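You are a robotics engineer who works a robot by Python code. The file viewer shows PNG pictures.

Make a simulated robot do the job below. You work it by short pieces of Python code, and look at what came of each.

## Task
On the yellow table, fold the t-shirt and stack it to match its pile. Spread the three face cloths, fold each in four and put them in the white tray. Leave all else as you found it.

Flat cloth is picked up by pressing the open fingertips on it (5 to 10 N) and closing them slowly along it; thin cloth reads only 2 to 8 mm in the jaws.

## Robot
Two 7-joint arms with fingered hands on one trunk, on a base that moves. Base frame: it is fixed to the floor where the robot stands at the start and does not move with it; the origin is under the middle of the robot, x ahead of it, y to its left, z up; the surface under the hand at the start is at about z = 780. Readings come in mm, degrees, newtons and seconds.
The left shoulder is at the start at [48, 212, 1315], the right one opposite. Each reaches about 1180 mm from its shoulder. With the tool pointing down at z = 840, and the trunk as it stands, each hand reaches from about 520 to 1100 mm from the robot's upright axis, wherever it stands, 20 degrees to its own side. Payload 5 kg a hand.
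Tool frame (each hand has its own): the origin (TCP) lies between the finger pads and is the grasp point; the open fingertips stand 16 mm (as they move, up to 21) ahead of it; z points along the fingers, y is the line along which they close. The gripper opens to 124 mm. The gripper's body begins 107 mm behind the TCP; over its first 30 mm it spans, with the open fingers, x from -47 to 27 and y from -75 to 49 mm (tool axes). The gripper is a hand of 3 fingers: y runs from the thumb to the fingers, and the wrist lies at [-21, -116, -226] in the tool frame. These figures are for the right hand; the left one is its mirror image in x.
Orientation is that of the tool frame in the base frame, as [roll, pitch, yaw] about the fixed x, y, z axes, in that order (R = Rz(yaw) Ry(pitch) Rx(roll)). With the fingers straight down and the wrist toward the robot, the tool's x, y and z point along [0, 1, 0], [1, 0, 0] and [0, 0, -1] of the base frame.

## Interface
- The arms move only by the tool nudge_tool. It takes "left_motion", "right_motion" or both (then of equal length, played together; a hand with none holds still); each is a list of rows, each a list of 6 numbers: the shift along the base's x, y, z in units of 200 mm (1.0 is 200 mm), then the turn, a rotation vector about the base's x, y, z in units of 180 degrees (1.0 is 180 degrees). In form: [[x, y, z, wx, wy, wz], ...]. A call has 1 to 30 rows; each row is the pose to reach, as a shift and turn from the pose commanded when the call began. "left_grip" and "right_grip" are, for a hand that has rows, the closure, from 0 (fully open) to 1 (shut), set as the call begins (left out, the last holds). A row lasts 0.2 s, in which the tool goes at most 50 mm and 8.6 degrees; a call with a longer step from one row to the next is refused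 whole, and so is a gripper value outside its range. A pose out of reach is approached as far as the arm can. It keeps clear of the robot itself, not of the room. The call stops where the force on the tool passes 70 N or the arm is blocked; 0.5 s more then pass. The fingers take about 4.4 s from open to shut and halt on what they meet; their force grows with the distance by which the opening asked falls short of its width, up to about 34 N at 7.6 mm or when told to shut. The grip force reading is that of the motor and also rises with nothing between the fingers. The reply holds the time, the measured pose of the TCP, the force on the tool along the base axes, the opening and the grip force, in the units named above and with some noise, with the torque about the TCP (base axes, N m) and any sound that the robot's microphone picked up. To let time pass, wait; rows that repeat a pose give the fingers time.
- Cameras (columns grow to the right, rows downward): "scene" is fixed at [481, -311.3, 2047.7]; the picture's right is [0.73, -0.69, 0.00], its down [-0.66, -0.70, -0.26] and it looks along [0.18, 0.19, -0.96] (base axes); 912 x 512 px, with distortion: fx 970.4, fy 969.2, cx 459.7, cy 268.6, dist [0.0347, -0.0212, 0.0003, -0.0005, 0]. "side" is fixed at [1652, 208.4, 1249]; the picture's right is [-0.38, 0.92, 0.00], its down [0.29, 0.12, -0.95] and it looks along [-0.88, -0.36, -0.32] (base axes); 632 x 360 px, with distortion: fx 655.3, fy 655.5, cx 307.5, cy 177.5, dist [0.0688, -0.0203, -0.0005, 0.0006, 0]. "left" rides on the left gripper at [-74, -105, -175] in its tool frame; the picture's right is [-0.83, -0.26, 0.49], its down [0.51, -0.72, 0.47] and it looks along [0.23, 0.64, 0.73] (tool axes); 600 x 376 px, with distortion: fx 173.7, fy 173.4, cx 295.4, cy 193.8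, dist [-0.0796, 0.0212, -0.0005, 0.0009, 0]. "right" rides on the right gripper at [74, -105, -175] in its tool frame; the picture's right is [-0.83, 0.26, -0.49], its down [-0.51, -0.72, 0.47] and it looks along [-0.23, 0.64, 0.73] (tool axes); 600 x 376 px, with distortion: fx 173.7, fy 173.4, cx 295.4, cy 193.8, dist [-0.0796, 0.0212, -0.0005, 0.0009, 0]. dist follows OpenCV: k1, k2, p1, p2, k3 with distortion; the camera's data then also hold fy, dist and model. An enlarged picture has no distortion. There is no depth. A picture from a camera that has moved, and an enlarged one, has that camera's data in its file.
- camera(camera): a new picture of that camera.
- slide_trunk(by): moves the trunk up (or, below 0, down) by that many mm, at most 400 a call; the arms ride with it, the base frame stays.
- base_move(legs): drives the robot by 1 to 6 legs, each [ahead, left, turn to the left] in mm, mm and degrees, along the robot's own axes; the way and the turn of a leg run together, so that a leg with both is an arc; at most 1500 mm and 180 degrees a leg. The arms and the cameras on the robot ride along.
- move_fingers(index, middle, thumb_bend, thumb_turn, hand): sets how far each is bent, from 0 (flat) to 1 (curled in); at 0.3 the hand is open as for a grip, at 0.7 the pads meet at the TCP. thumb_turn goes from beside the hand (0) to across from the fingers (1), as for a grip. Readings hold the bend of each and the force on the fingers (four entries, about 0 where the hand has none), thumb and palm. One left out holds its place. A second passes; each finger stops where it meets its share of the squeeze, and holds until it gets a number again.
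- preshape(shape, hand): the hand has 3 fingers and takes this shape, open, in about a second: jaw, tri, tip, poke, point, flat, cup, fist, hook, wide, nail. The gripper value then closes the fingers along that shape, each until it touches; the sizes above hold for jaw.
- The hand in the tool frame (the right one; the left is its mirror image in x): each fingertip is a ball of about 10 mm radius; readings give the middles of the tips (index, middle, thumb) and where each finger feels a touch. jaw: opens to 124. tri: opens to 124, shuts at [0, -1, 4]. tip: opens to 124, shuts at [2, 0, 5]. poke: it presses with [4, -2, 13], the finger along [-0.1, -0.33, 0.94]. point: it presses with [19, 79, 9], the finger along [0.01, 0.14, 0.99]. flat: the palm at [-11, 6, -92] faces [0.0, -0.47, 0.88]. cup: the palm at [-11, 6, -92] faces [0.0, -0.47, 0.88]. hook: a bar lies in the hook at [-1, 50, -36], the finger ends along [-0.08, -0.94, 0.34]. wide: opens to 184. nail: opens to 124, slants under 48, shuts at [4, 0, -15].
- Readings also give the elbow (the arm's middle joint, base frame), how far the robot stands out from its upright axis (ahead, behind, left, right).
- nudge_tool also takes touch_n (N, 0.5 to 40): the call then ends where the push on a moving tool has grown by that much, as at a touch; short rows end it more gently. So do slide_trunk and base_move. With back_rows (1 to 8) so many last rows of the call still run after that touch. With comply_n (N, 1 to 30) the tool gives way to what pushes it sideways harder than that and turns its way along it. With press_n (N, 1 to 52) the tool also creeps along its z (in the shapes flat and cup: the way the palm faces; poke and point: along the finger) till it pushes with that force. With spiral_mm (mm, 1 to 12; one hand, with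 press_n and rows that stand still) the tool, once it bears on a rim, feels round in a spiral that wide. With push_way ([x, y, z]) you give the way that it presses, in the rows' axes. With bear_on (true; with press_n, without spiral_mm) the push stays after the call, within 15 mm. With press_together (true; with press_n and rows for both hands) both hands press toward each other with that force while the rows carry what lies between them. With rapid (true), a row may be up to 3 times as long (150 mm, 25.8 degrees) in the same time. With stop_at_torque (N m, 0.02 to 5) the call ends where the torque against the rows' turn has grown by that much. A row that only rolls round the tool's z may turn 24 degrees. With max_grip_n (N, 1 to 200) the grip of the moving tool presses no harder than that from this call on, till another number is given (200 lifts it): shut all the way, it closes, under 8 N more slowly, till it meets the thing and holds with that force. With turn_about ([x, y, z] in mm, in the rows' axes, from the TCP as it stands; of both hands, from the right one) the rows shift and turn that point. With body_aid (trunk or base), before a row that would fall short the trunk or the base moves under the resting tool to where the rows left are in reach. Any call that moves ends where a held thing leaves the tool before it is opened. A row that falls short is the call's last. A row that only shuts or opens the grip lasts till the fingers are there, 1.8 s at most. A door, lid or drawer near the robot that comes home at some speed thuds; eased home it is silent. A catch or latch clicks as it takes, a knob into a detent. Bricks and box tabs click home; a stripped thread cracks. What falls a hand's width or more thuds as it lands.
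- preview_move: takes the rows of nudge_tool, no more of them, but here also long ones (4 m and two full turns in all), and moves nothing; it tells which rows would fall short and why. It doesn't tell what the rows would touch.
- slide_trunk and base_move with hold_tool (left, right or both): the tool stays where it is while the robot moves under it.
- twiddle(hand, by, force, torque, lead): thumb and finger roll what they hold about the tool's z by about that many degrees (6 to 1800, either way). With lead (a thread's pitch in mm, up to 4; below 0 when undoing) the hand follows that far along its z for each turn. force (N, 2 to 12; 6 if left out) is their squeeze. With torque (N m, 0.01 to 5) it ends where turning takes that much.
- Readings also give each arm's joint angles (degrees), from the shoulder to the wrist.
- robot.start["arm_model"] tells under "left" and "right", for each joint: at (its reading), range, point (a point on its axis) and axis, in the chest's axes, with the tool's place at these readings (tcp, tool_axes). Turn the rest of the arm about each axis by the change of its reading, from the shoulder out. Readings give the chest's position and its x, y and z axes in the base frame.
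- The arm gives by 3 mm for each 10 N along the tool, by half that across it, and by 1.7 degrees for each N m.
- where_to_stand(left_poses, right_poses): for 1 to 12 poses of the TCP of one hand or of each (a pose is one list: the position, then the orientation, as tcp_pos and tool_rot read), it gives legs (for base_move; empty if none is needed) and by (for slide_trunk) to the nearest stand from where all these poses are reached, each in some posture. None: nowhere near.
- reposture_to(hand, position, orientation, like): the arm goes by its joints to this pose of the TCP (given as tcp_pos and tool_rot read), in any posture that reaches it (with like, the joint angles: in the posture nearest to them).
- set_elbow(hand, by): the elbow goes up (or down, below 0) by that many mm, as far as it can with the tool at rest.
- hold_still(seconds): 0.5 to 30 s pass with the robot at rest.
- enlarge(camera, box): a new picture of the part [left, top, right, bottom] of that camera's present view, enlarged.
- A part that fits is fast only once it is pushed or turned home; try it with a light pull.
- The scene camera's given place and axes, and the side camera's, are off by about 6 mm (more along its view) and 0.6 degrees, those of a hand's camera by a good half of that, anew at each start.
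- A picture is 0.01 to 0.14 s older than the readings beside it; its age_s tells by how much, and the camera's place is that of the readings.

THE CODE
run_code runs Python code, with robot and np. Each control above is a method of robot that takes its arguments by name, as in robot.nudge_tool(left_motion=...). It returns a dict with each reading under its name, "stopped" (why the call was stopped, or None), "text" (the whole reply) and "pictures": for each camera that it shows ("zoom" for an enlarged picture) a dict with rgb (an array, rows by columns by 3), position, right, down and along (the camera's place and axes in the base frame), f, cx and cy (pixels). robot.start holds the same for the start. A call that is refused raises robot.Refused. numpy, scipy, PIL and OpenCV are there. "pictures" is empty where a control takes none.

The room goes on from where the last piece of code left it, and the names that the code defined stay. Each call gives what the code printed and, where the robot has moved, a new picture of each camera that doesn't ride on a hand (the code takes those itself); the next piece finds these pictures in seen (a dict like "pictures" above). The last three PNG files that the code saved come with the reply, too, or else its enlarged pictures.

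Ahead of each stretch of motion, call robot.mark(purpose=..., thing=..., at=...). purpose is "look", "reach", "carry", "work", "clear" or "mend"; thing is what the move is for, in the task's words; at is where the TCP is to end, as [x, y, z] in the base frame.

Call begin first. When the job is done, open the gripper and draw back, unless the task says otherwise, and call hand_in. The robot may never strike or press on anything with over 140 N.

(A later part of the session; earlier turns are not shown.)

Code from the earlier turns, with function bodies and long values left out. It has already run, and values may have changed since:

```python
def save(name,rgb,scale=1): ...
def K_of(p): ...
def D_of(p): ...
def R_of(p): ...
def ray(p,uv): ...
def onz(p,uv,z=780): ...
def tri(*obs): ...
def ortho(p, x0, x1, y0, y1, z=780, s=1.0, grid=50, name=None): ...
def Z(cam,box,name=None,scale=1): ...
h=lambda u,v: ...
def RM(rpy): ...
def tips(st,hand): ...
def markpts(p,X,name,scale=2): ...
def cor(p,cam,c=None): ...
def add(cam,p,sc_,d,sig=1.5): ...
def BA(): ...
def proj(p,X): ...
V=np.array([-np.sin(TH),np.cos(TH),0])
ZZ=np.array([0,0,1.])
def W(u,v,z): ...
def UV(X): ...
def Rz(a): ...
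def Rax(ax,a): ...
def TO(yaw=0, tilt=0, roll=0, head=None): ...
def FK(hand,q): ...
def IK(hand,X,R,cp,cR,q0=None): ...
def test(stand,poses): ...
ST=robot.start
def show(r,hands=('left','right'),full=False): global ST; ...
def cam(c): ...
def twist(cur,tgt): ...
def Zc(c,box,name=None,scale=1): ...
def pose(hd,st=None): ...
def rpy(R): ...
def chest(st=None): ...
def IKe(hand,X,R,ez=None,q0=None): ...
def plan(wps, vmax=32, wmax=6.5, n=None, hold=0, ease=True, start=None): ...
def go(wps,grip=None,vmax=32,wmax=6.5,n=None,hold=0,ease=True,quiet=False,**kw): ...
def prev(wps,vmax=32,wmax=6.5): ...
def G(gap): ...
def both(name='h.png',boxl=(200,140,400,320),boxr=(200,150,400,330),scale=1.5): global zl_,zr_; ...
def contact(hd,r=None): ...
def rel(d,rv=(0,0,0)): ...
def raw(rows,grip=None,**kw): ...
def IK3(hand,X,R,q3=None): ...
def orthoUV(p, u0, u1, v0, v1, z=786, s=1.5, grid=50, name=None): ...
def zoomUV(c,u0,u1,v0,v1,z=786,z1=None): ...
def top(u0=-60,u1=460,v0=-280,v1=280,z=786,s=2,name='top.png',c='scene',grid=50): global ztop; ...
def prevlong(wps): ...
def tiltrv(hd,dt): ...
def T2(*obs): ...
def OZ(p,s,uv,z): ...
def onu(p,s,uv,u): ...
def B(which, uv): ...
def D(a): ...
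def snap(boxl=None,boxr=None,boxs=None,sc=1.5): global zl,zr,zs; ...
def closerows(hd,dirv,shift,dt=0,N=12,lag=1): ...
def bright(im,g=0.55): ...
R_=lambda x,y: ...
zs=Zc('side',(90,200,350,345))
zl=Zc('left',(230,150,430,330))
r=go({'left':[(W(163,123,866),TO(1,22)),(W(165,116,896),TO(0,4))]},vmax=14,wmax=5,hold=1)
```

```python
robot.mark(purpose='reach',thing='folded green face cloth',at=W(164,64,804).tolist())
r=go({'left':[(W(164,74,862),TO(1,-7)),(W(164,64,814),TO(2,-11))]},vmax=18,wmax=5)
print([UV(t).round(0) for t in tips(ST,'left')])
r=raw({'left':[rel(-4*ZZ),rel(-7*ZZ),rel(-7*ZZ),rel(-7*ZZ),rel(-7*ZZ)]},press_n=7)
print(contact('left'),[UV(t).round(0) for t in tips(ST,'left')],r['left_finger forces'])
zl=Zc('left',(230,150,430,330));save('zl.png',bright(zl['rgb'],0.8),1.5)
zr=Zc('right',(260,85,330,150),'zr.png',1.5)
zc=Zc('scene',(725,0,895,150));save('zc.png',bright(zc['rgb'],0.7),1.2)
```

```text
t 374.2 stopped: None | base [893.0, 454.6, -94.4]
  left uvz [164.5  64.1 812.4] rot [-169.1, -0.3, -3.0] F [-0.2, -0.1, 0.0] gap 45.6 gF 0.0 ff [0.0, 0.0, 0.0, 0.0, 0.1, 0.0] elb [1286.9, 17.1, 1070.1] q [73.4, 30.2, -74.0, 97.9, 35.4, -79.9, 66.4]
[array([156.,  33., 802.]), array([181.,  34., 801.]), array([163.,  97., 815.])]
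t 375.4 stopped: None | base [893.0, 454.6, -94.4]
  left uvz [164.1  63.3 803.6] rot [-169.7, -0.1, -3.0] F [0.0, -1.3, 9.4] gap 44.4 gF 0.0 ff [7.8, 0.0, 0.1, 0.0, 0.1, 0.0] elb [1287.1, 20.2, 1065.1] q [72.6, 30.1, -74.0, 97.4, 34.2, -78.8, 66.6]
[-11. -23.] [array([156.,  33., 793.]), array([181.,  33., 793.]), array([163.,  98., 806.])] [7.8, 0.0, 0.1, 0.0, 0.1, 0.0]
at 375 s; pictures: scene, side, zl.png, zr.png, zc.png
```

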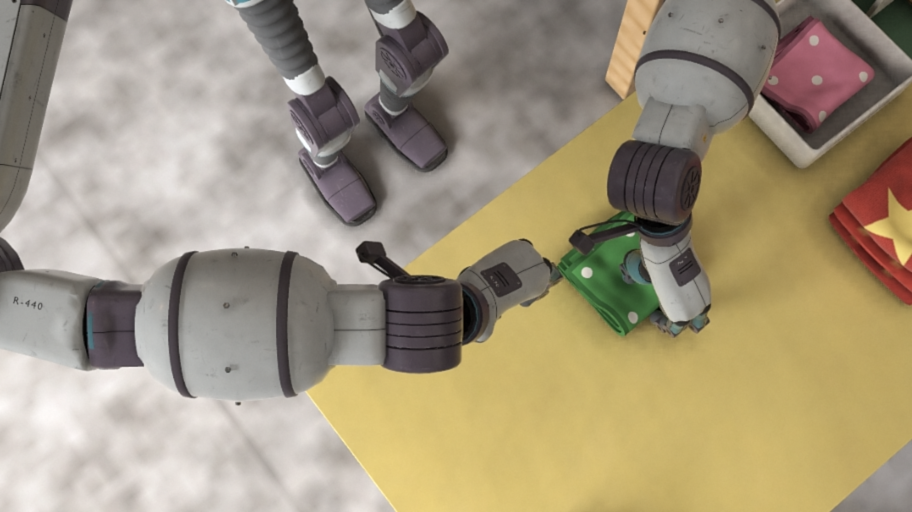

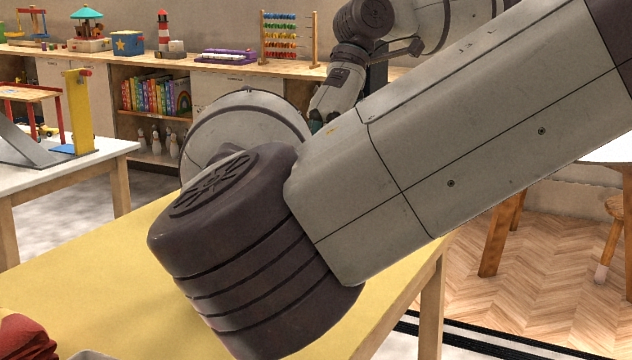

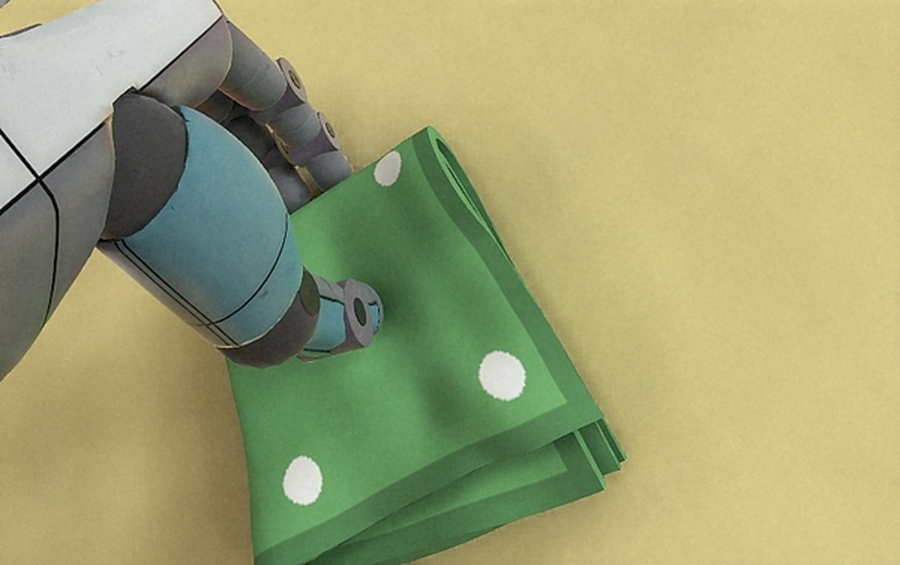

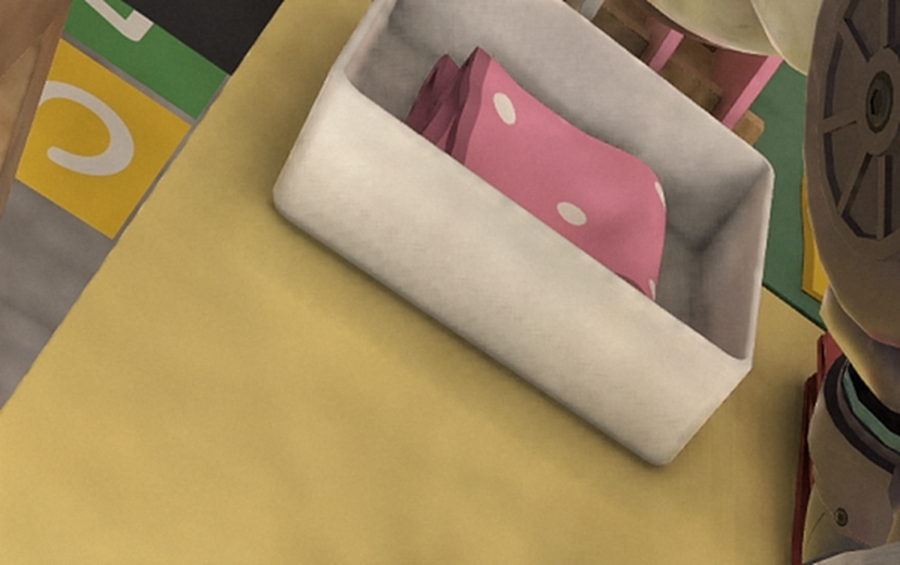

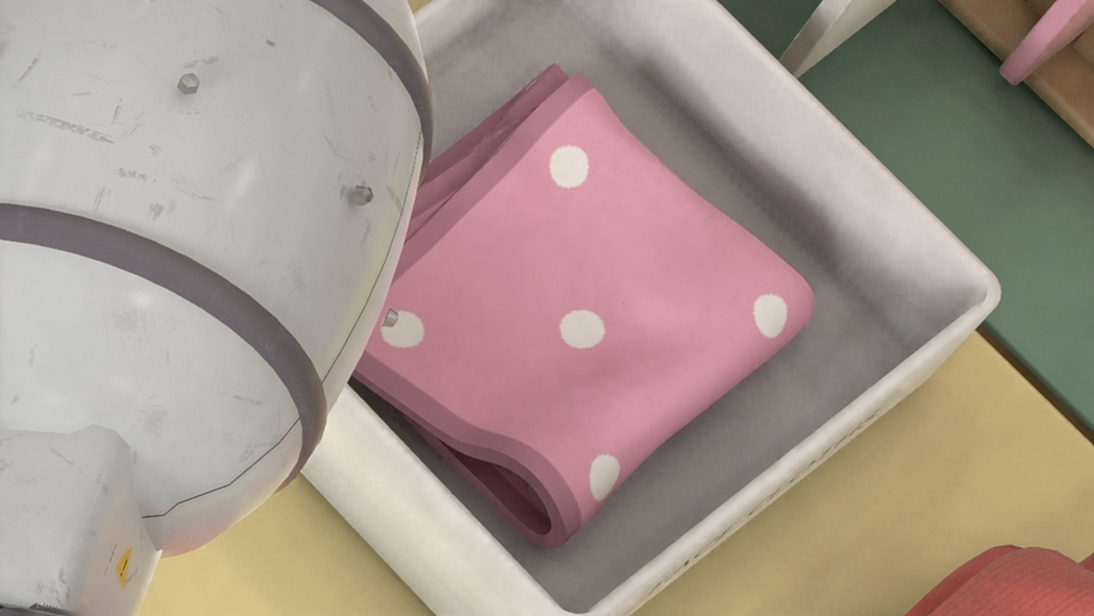

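```python
print('pink',T2((zc,1.2,(582,329)),(zr,1.5,(571,213))),T2((zc,1.2,(568,166)),(zr,1.5,(504,108))),T2((zc,1.2,(770,315)),(zr,1.5,(658,192))),T2((zc,1.2,(580,77)),(zr,1.5,(478,47))))
r=raw({'left':closerows('left',V,19,1.0,11)},grip={'left':1},press_n=7)
print(contact('left'),[UV(t).round(0) for t in tips(ST,'left')],r['left_finger forces'])
a_=Zc('left',(230,150,430,330));save('h0.png',bright(a_['rgb'],0.8),1.5)
robot.mark(purpose='carry',thing='folded green face cloth to the white tray',at=W(552,130,855).tolist())
r=go({'left':[(W(164,100,845),TO(2,-14)),(W(185,150,918),TO(1,-19)),(W(290,255,952),TO(0,-24))]},vmax=22)
both(boxl=(230,150,430,330),boxr=(200,50,330,170))
```

```text
pink (array([551., 150., 813.]), [1.4, 1.4]) (array([587., 196., 818.]), [1.1, 1.1]) (array([598., 114., 823.]), [2.7, 2.7]) (array([611., 217., 823.]), [1.6, 1.6])
t 378.1 stopped: None | base [893.0, 454.6, -94.4]
  left uvz [163.8  84.3 802.3] rot [-170.0, -0.4, -3.0] F [0.2, 1.4, 6.0] gap 3.2 gF 33.8 ff [0.1, 0.1, 0.1, 0.1, 0.1, 0.1] elb [1294.9, 28.1, 1060.0] q [71.4, 31.0, -74.3, 100.7, 32.7, -80.3, 68.3]
[ 3. 25.] [array([156.,  77., 796.]), array([182.,  81., 796.]), array([163., 103., 803.])] [0.1, 0.1, 0.1, 0.1, 0.1, 0.1]
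t 381.9 stopped: None | base [893.0, 454.6, -94.4]
  left uvz [290.9 254.7 948.9] rot [-156.3, 0.4, -4.7] F [0.2, -0.3, -0.4] gap 0.0 gF 34.3 ff [0.1, 0.0, 0.0, 0.0, 0.0, 0.0] elb [1444.1, 97.0, 1138.0] q [72.5, 52.5, -63.8, 128.7, 58.1, -94.6, 67.5]
at 382 s; pictures: scene, side, h0.png, h.png
```

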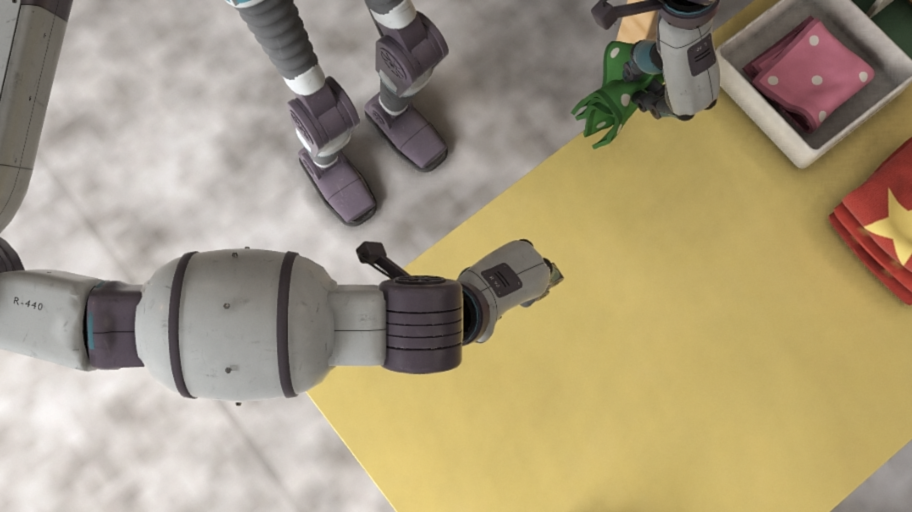

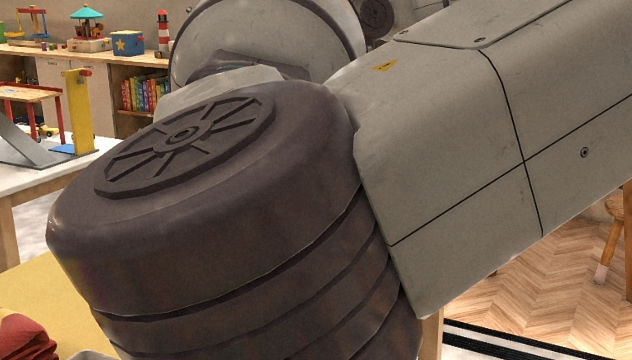

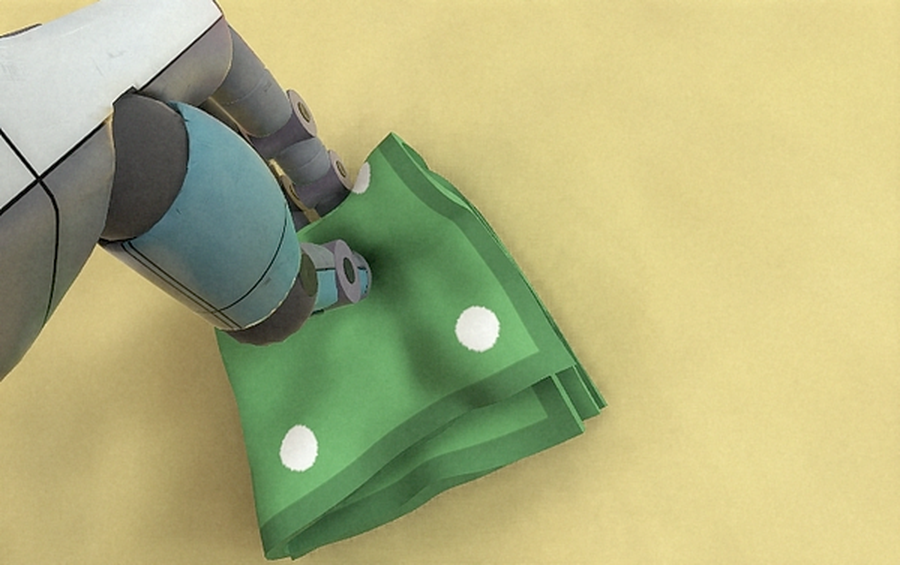

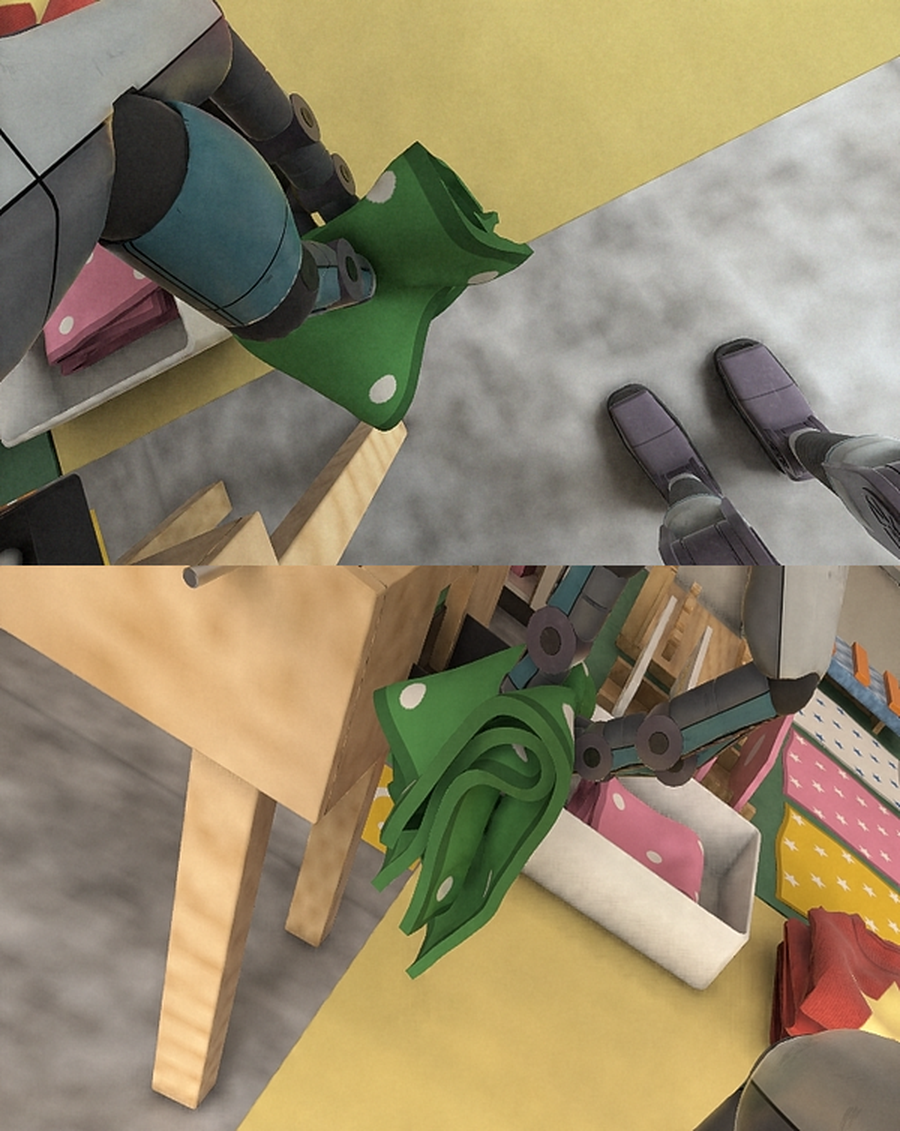

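```python
X,e=T2(B('l',(496,217)),B('r',(412,977)));print(X,e,(X-UV(pose('left')[0])).round(0))
X,e=T2(B('l',(531,250)),B('r',(375,888)));print(X,e,(X-UV(pose('left')[0])).round(0))
r=go({'left':[(W(420,305,945),TO(0,-26)),(W(520,310,930),TO(0,-27)),(W(552,298,914),TO(0,-27))]},vmax=24)
zl=Zc('left',(230,150,430,330));save('zl.png',bright(zl['rgb'],0.8),1.5)
zr=Zc('right',(235,45,325,125));save('zr.png',bright(zr['rgb'],0.7),1.5)
```

```text
[234. 273. 827.] [5.8, 5.8] [ -57.   18. -122.]
[224. 300. 870.] [2.2, 2.2] [-67.  45. -79.]
t 386.9 stopped: None | base [893.0, 454.6, -94.4]
  left uvz [551.6 298.1 914.4] rot [-153.1, -0.3, -5.0] F [-0.1, 0.1, -0.3] gap 0.0 gF 33.7 ff [0.1, 0.0, 0.0, 0.1, 0.0, 0.1] elb [1570.0, 280.9, 1264.0] q [60.5, 83.5, -58.6, 123.6, 69.2, -71.1, 41.2]
at 387 s; pictures: scene, side, zl.png, zr.png
```

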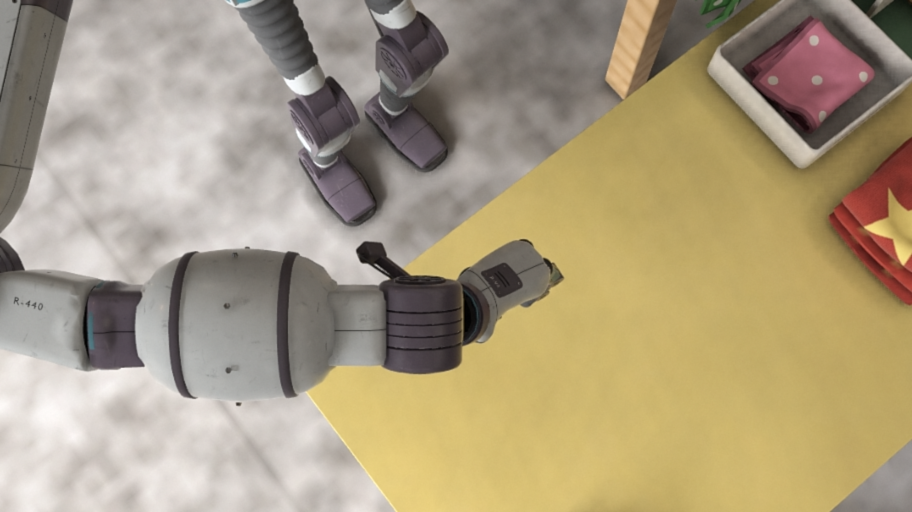

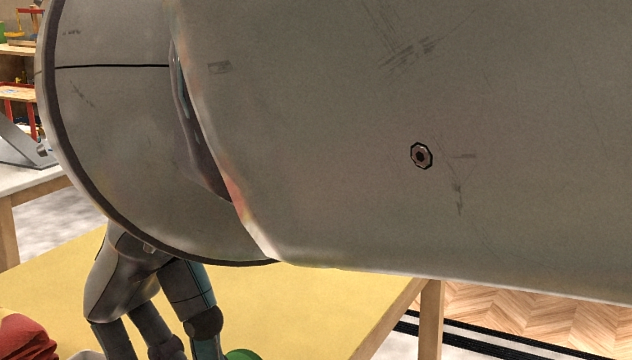

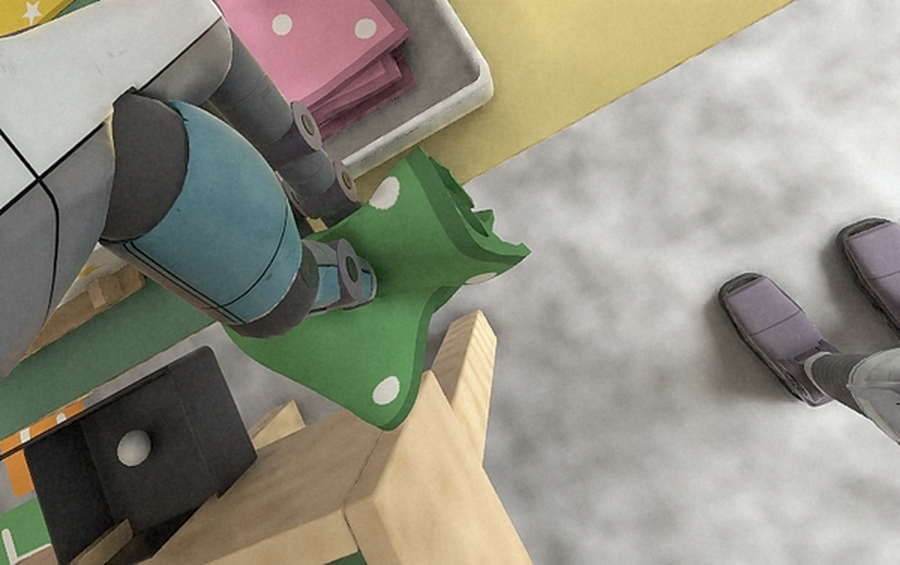

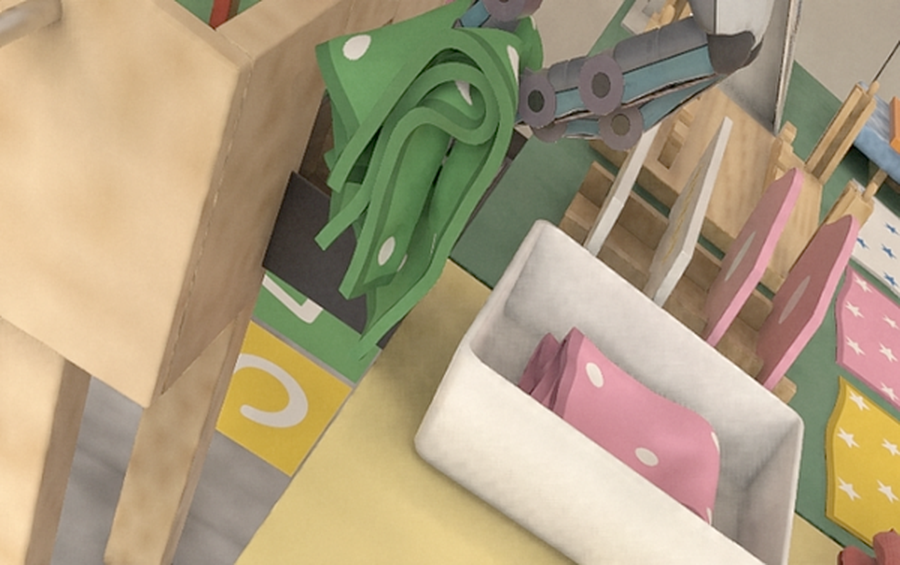

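```python
r=go({'left':[(W(552,260,897),TO(0,-25)),(W(552,215,874),TO(0,-20)),(W(552,184,862),TO(0,-16)),(W(552,150,857),TO(0,-10)),(W(552,130,849),TO(0,-5))]},vmax=15,wmax=4.5,hold=1)
zl=Zc('left',(230,150,430,330));save('zl.png',bright(zl['rgb'],0.7),1.5)
zc=Zc('scene',(725,10,875,140));save('zc.png',bright(zc['rgb'],0.6),1.2)
zr=Zc('right',(260,85,330,150));save('zr.png',bright(zr['rgb'],0.7),1.5)
```

```text
t 391.5 stopped: None | base [893.0, 454.6, -94.4]
  left uvz [551.9 130.3 848.1] rot [-174.7, -0.1, -5.0] F [0.1, 0.3, -0.2] gap 0.0 gF 33.7 ff [0.1, 0.1, 0.1, 0.1, 0.0, 0.0] elb [1538.2, 224.9, 1190.0] q [59.4, 71.8, -60.3, 109.3, 48.1, -53.0, 44.7]
at 392 s; pictures: scene, side, zl.png, zc.png, zr.png
```

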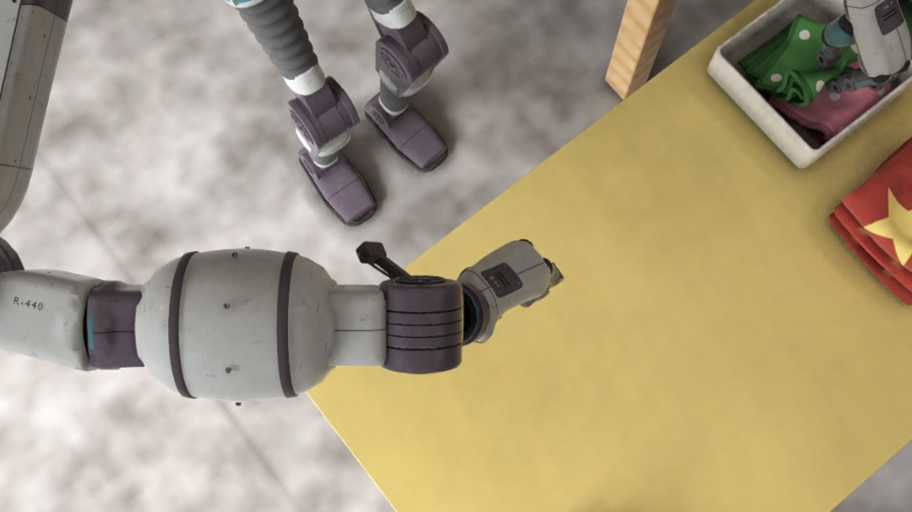

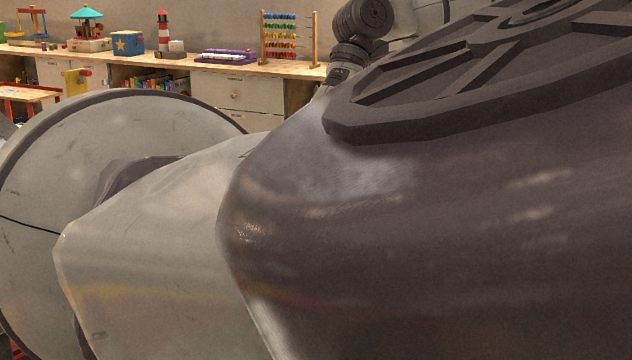

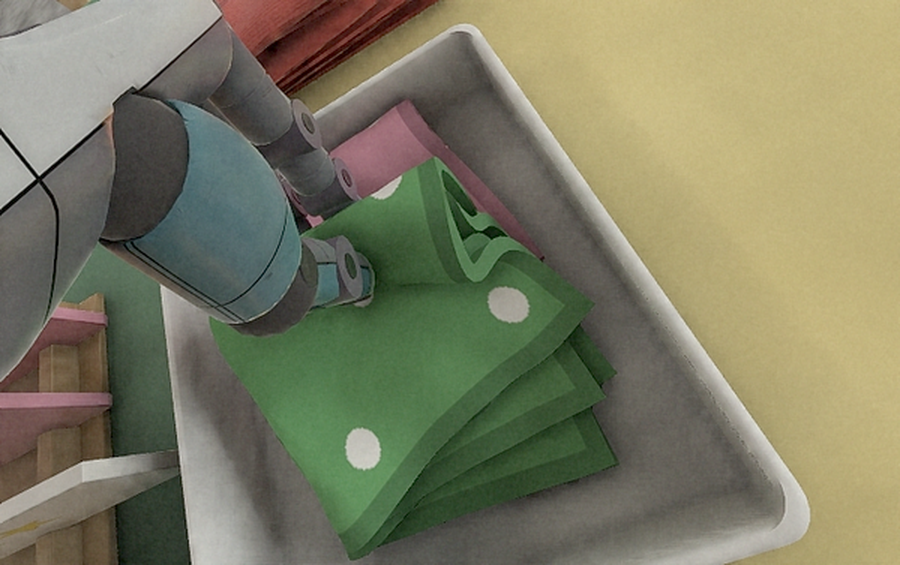

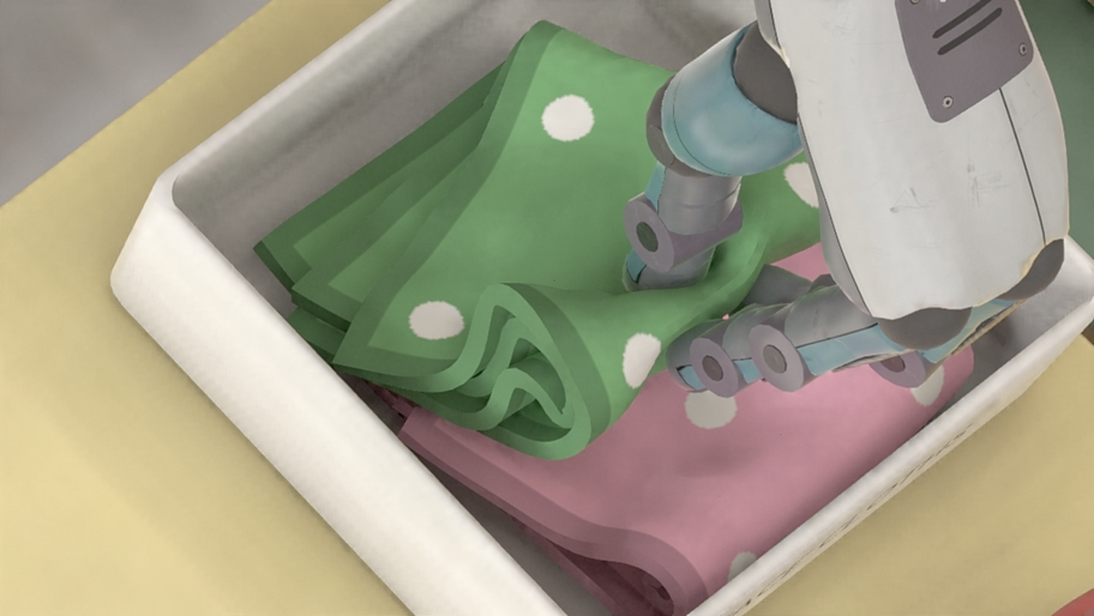

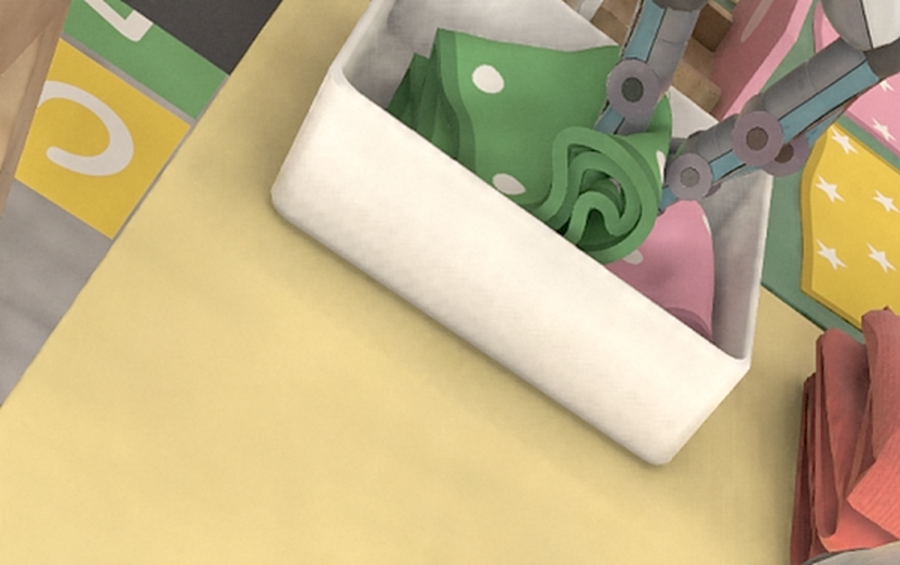

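```python
robot.mark(purpose='clear',thing='folded green face cloth in the tray',at=W(552,148,862).tolist())
r=go({'left':[(W(552,140,850),TO(0,1)),(W(552,148,862),TO(0,6))]},grip={'left':G(64)},n=11,ease=False)
print([UV(t).round(0) for t in tips(ST,'left')])
zl=Zc('left',(230,150,430,330));save('zl.png',bright(zl['rgb'],0.7),1.5)
zc=Zc('scene',(725,10,875,140));save('zc.png',bright(zc['rgb'],0.6),1.2)
zr=Zc('right',(260,85,330,150));save('zr.png',bright(zr['rgb'],0.7),1.5)
```

```text
t 394.1 stopped: None | base [893.0, 454.6, -94.4]
  left uvz [552.6 147.9 862.9] rot [174.1, -0.2, -5.1] F [-0.3, 0.1, -0.4] gap 64.0 gF 0.1 ff [0.0, 0.0, 0.1, 0.1, 0.1, 0.0] elb [1557.0, 264.1, 1213.9] q [52.3, 77.6, -58.4, 116.6, 31.1, -43.8, 59.1]
[array([544., 106., 862.]), array([568., 105., 862.]), array([553., 191., 854.])]
at 394 s; pictures: scene, side, zl.png, zc.png, zr.png
```

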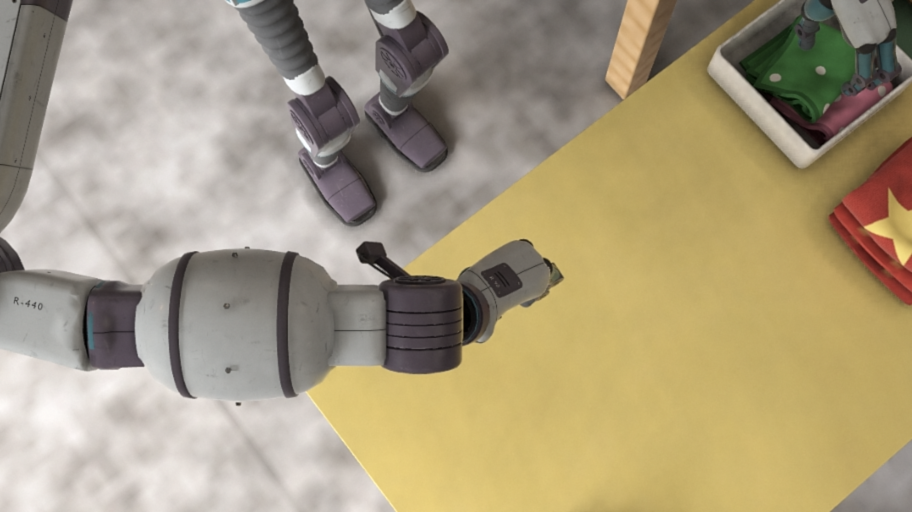

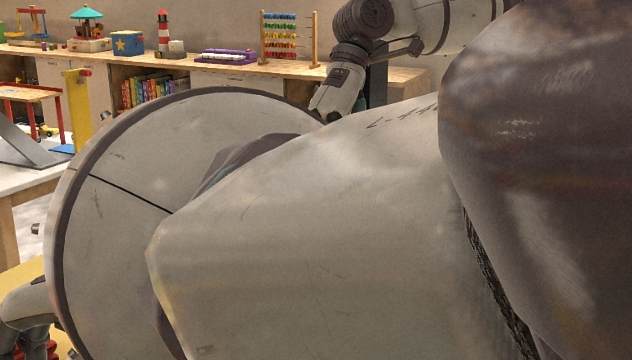

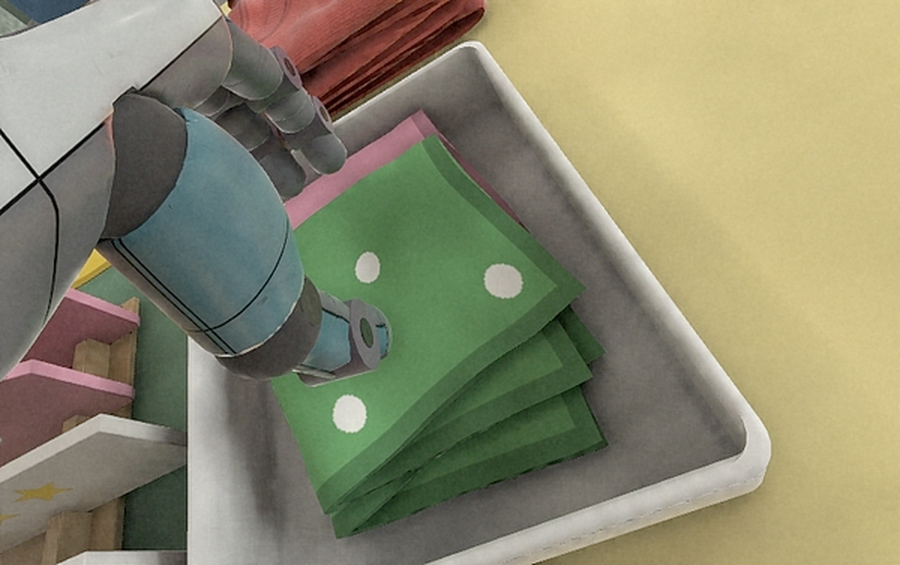

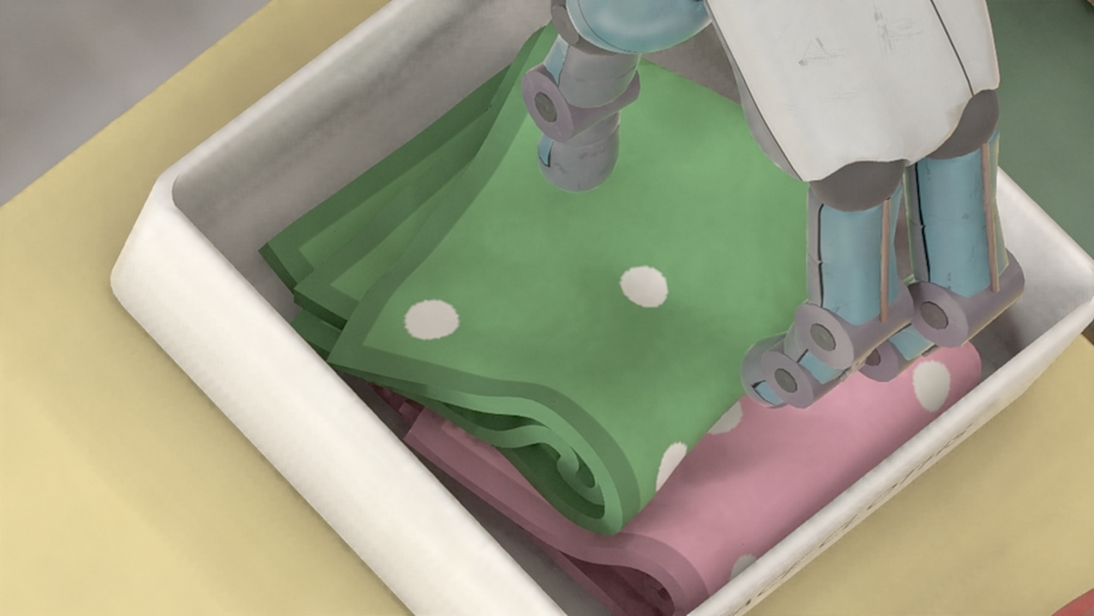

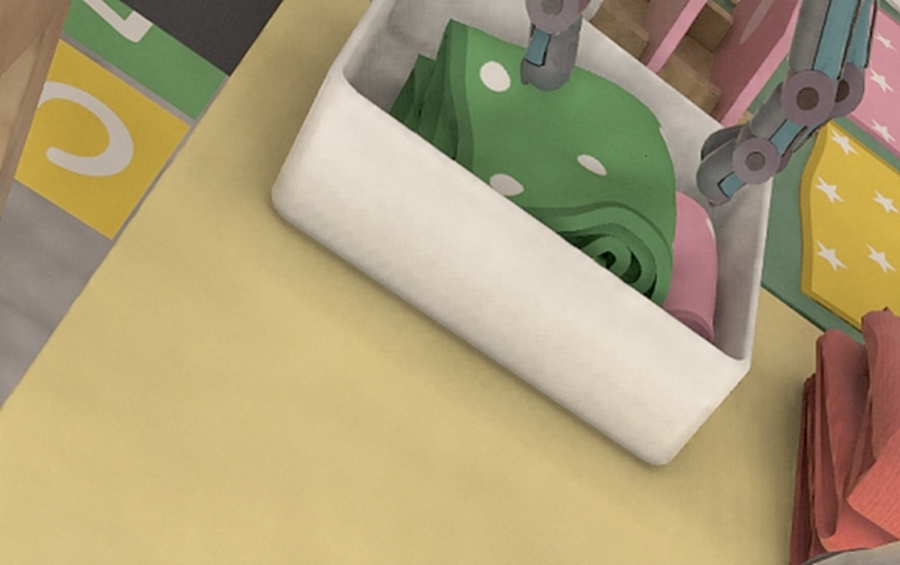

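```python
for nm,a,b in [('top',(328,361),(585,288)),('2nd',(293,290),(592,377)),('3rd',(290,320),(604,355)),('low',(260,250),(607,443)),('spine -u',(625,525),(430,134)),('dot c',(643,286),(368,267)),('dot corner',(432,318),(503,281)),('pink spine',(700,600),(420,110))]:
    print(nm,T2((zc,1.2,a),(zl,1.5,b)))
print('tube',T2((zc,1.2,(548,27)),(zr,1.5,(450,20))),T2((zl,1.5,(325,515)),(zr,1.5,(450,20))))
top(420,680,40,290,825,3.5)
```

```text
top (array([474., 197., 816.]), [0.2, 0.2])
2nd (array([489., 222., 803.]), [0.3, 0.3])
3rd (array([482., 216., 802.]), [0.4, 0.4])
low (array([497., 241., 791.]), [0.1, 0.1])
spine -u (array([497., 102., 832.]), [1.7, 1.7])
dot c (array([551., 154., 833.]), [0.1, 0.1])
dot corner (array([500., 185., 828.]), [0.0, 0.0])
pink spine (array([499.,  74., 824.]), [1.0, 1.0])
tube (array([589., 233., 834.]), [1.9, 1.9]) (array([597., 235., 832.]), [0.4, 0.4])
at 394 s; pictures: top.png
```

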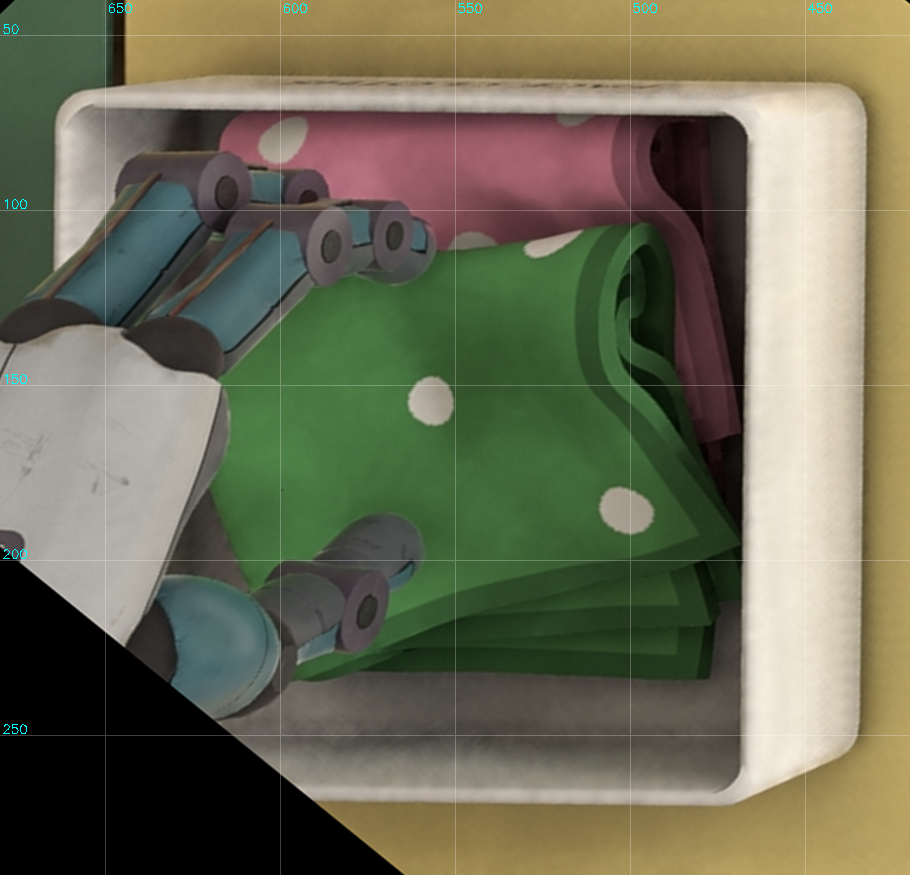

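```python
ims=[Zc('scene',(755,65,845,135)) for _ in range(3)];zc2=ims[0]
save('zc.png',bright(np.mean([p['rgb'].astype(float) for p in ims],0),0.5),1.2)
ims=[Zc('right',(283,103,323,133)) for _ in range(3)];zr2=ims[0]
save('zr.png',bright(np.mean([p['rgb'].astype(float) for p in ims],0),0.55),1.5)
for q in [(520,218),(560,212),(600,203),(640,215),(665,250),(668,285)]:
    print(q,[onu(zr,1.5,q,u) for u in (505,)])
for q in [(440,392),(490,398),(540,405),(590,440),(615,490),(612,530)]:
    print(q,[onu(zc,1.2,q,u) for u in (497,505)])
```

```text
(520, 218) [array([505., 174., 820.])]
(560, 212) [array([505., 162., 832.])]
(600, 203) [array([505., 150., 845.])]
(640, 215) [array([505., 134., 850.])]
(665, 250) [array([505., 117., 845.])]
(668, 285) [array([505., 107., 833.])]
(440, 392) [array([497., 170., 808.]), array([505., 172., 794.])]
(490, 398) [array([497., 157., 825.]), array([505., 159., 812.])]
(540, 405) [array([497., 144., 842.]), array([505., 146., 828.])]
(590, 440) [array([497., 126., 847.]), array([505., 128., 834.])]
(615, 490) [array([497., 112., 838.]), array([505., 114., 825.])]
(612, 530) [array([497., 105., 822.]), array([505., 107., 808.])]
at 394 s; pictures: zc.png, zr.png
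```

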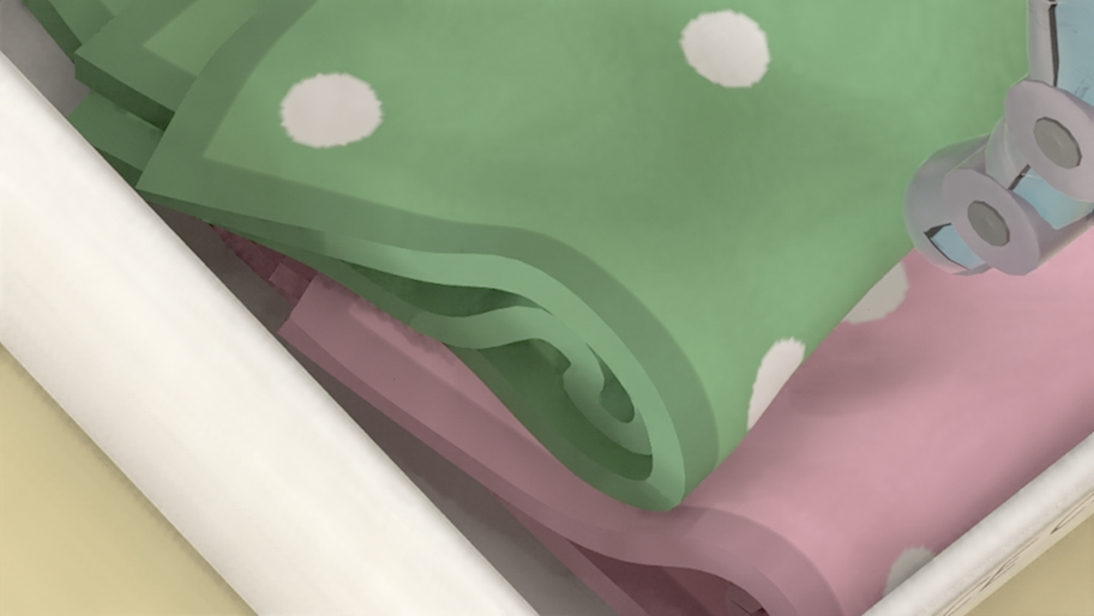

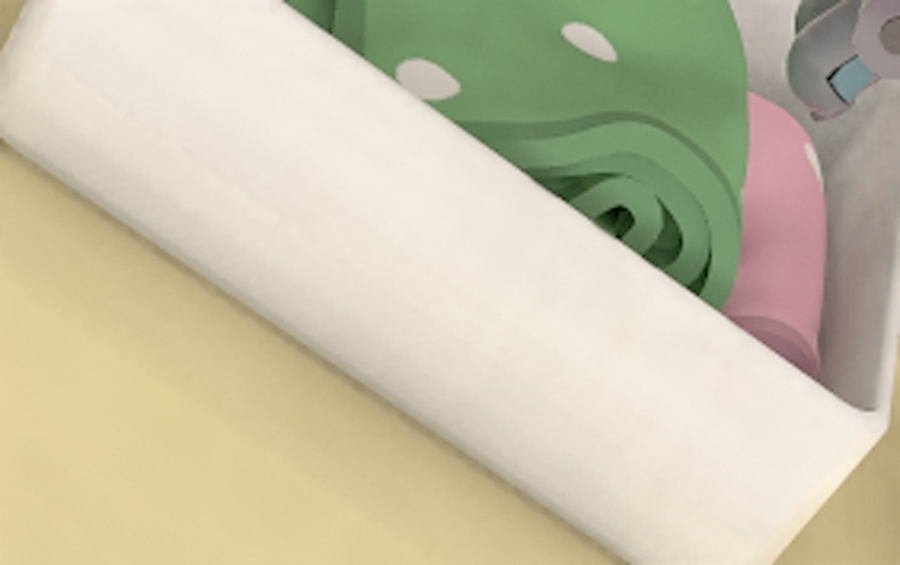

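```python
robot.mark(purpose='work',thing='folded green face cloth: even up its top layer',at=W(520,184,858).tolist())
r=go({'left':[(W(520,145,867),TO(0,-6)),(W(517,152,863),TO(0,-6)),(W(518,167,862),TO(0,-6)),(W(521,184,858),TO(0,-6))]},vmax=9,wmax=4)
print([UV(t).round(0) for t in tips(ST,'left')])
zl=Zc('left',(230,150,430,330));save('zl.png',bright(zl['rgb'],0.7),1.5)
zc=Zc('scene',(725,10,875,140));save('zc.png',bright(zc['rgb'],0.6),1.2)
zr=Zc('right',(260,85,330,150));save('zr.png',bright(zr['rgb'],0.7),1.5)
```

```text
t 396.7 stopped: None | base [893.0, 454.6, -94.4]
  left uvz [520.6 183.8 857.9] rot [-174.2, 0.5, -4.9] F [-0.3, -0.3, -0.2] gap 64.0 gF 0.1 ff [0.0, 0.0, 0.0, 0.0, 0.1, 0.0] elb [1551.0, 246.1, 1207.9] q [57.5, 75.6, -61.1, 118.6, 44.5, -54.7, 52.3]
[array([512., 143., 849.]), array([536., 142., 849.]), array([521., 228., 858.])]
at 397 s; pictures: scene, side, zl.png, zc.png, zr.png
```

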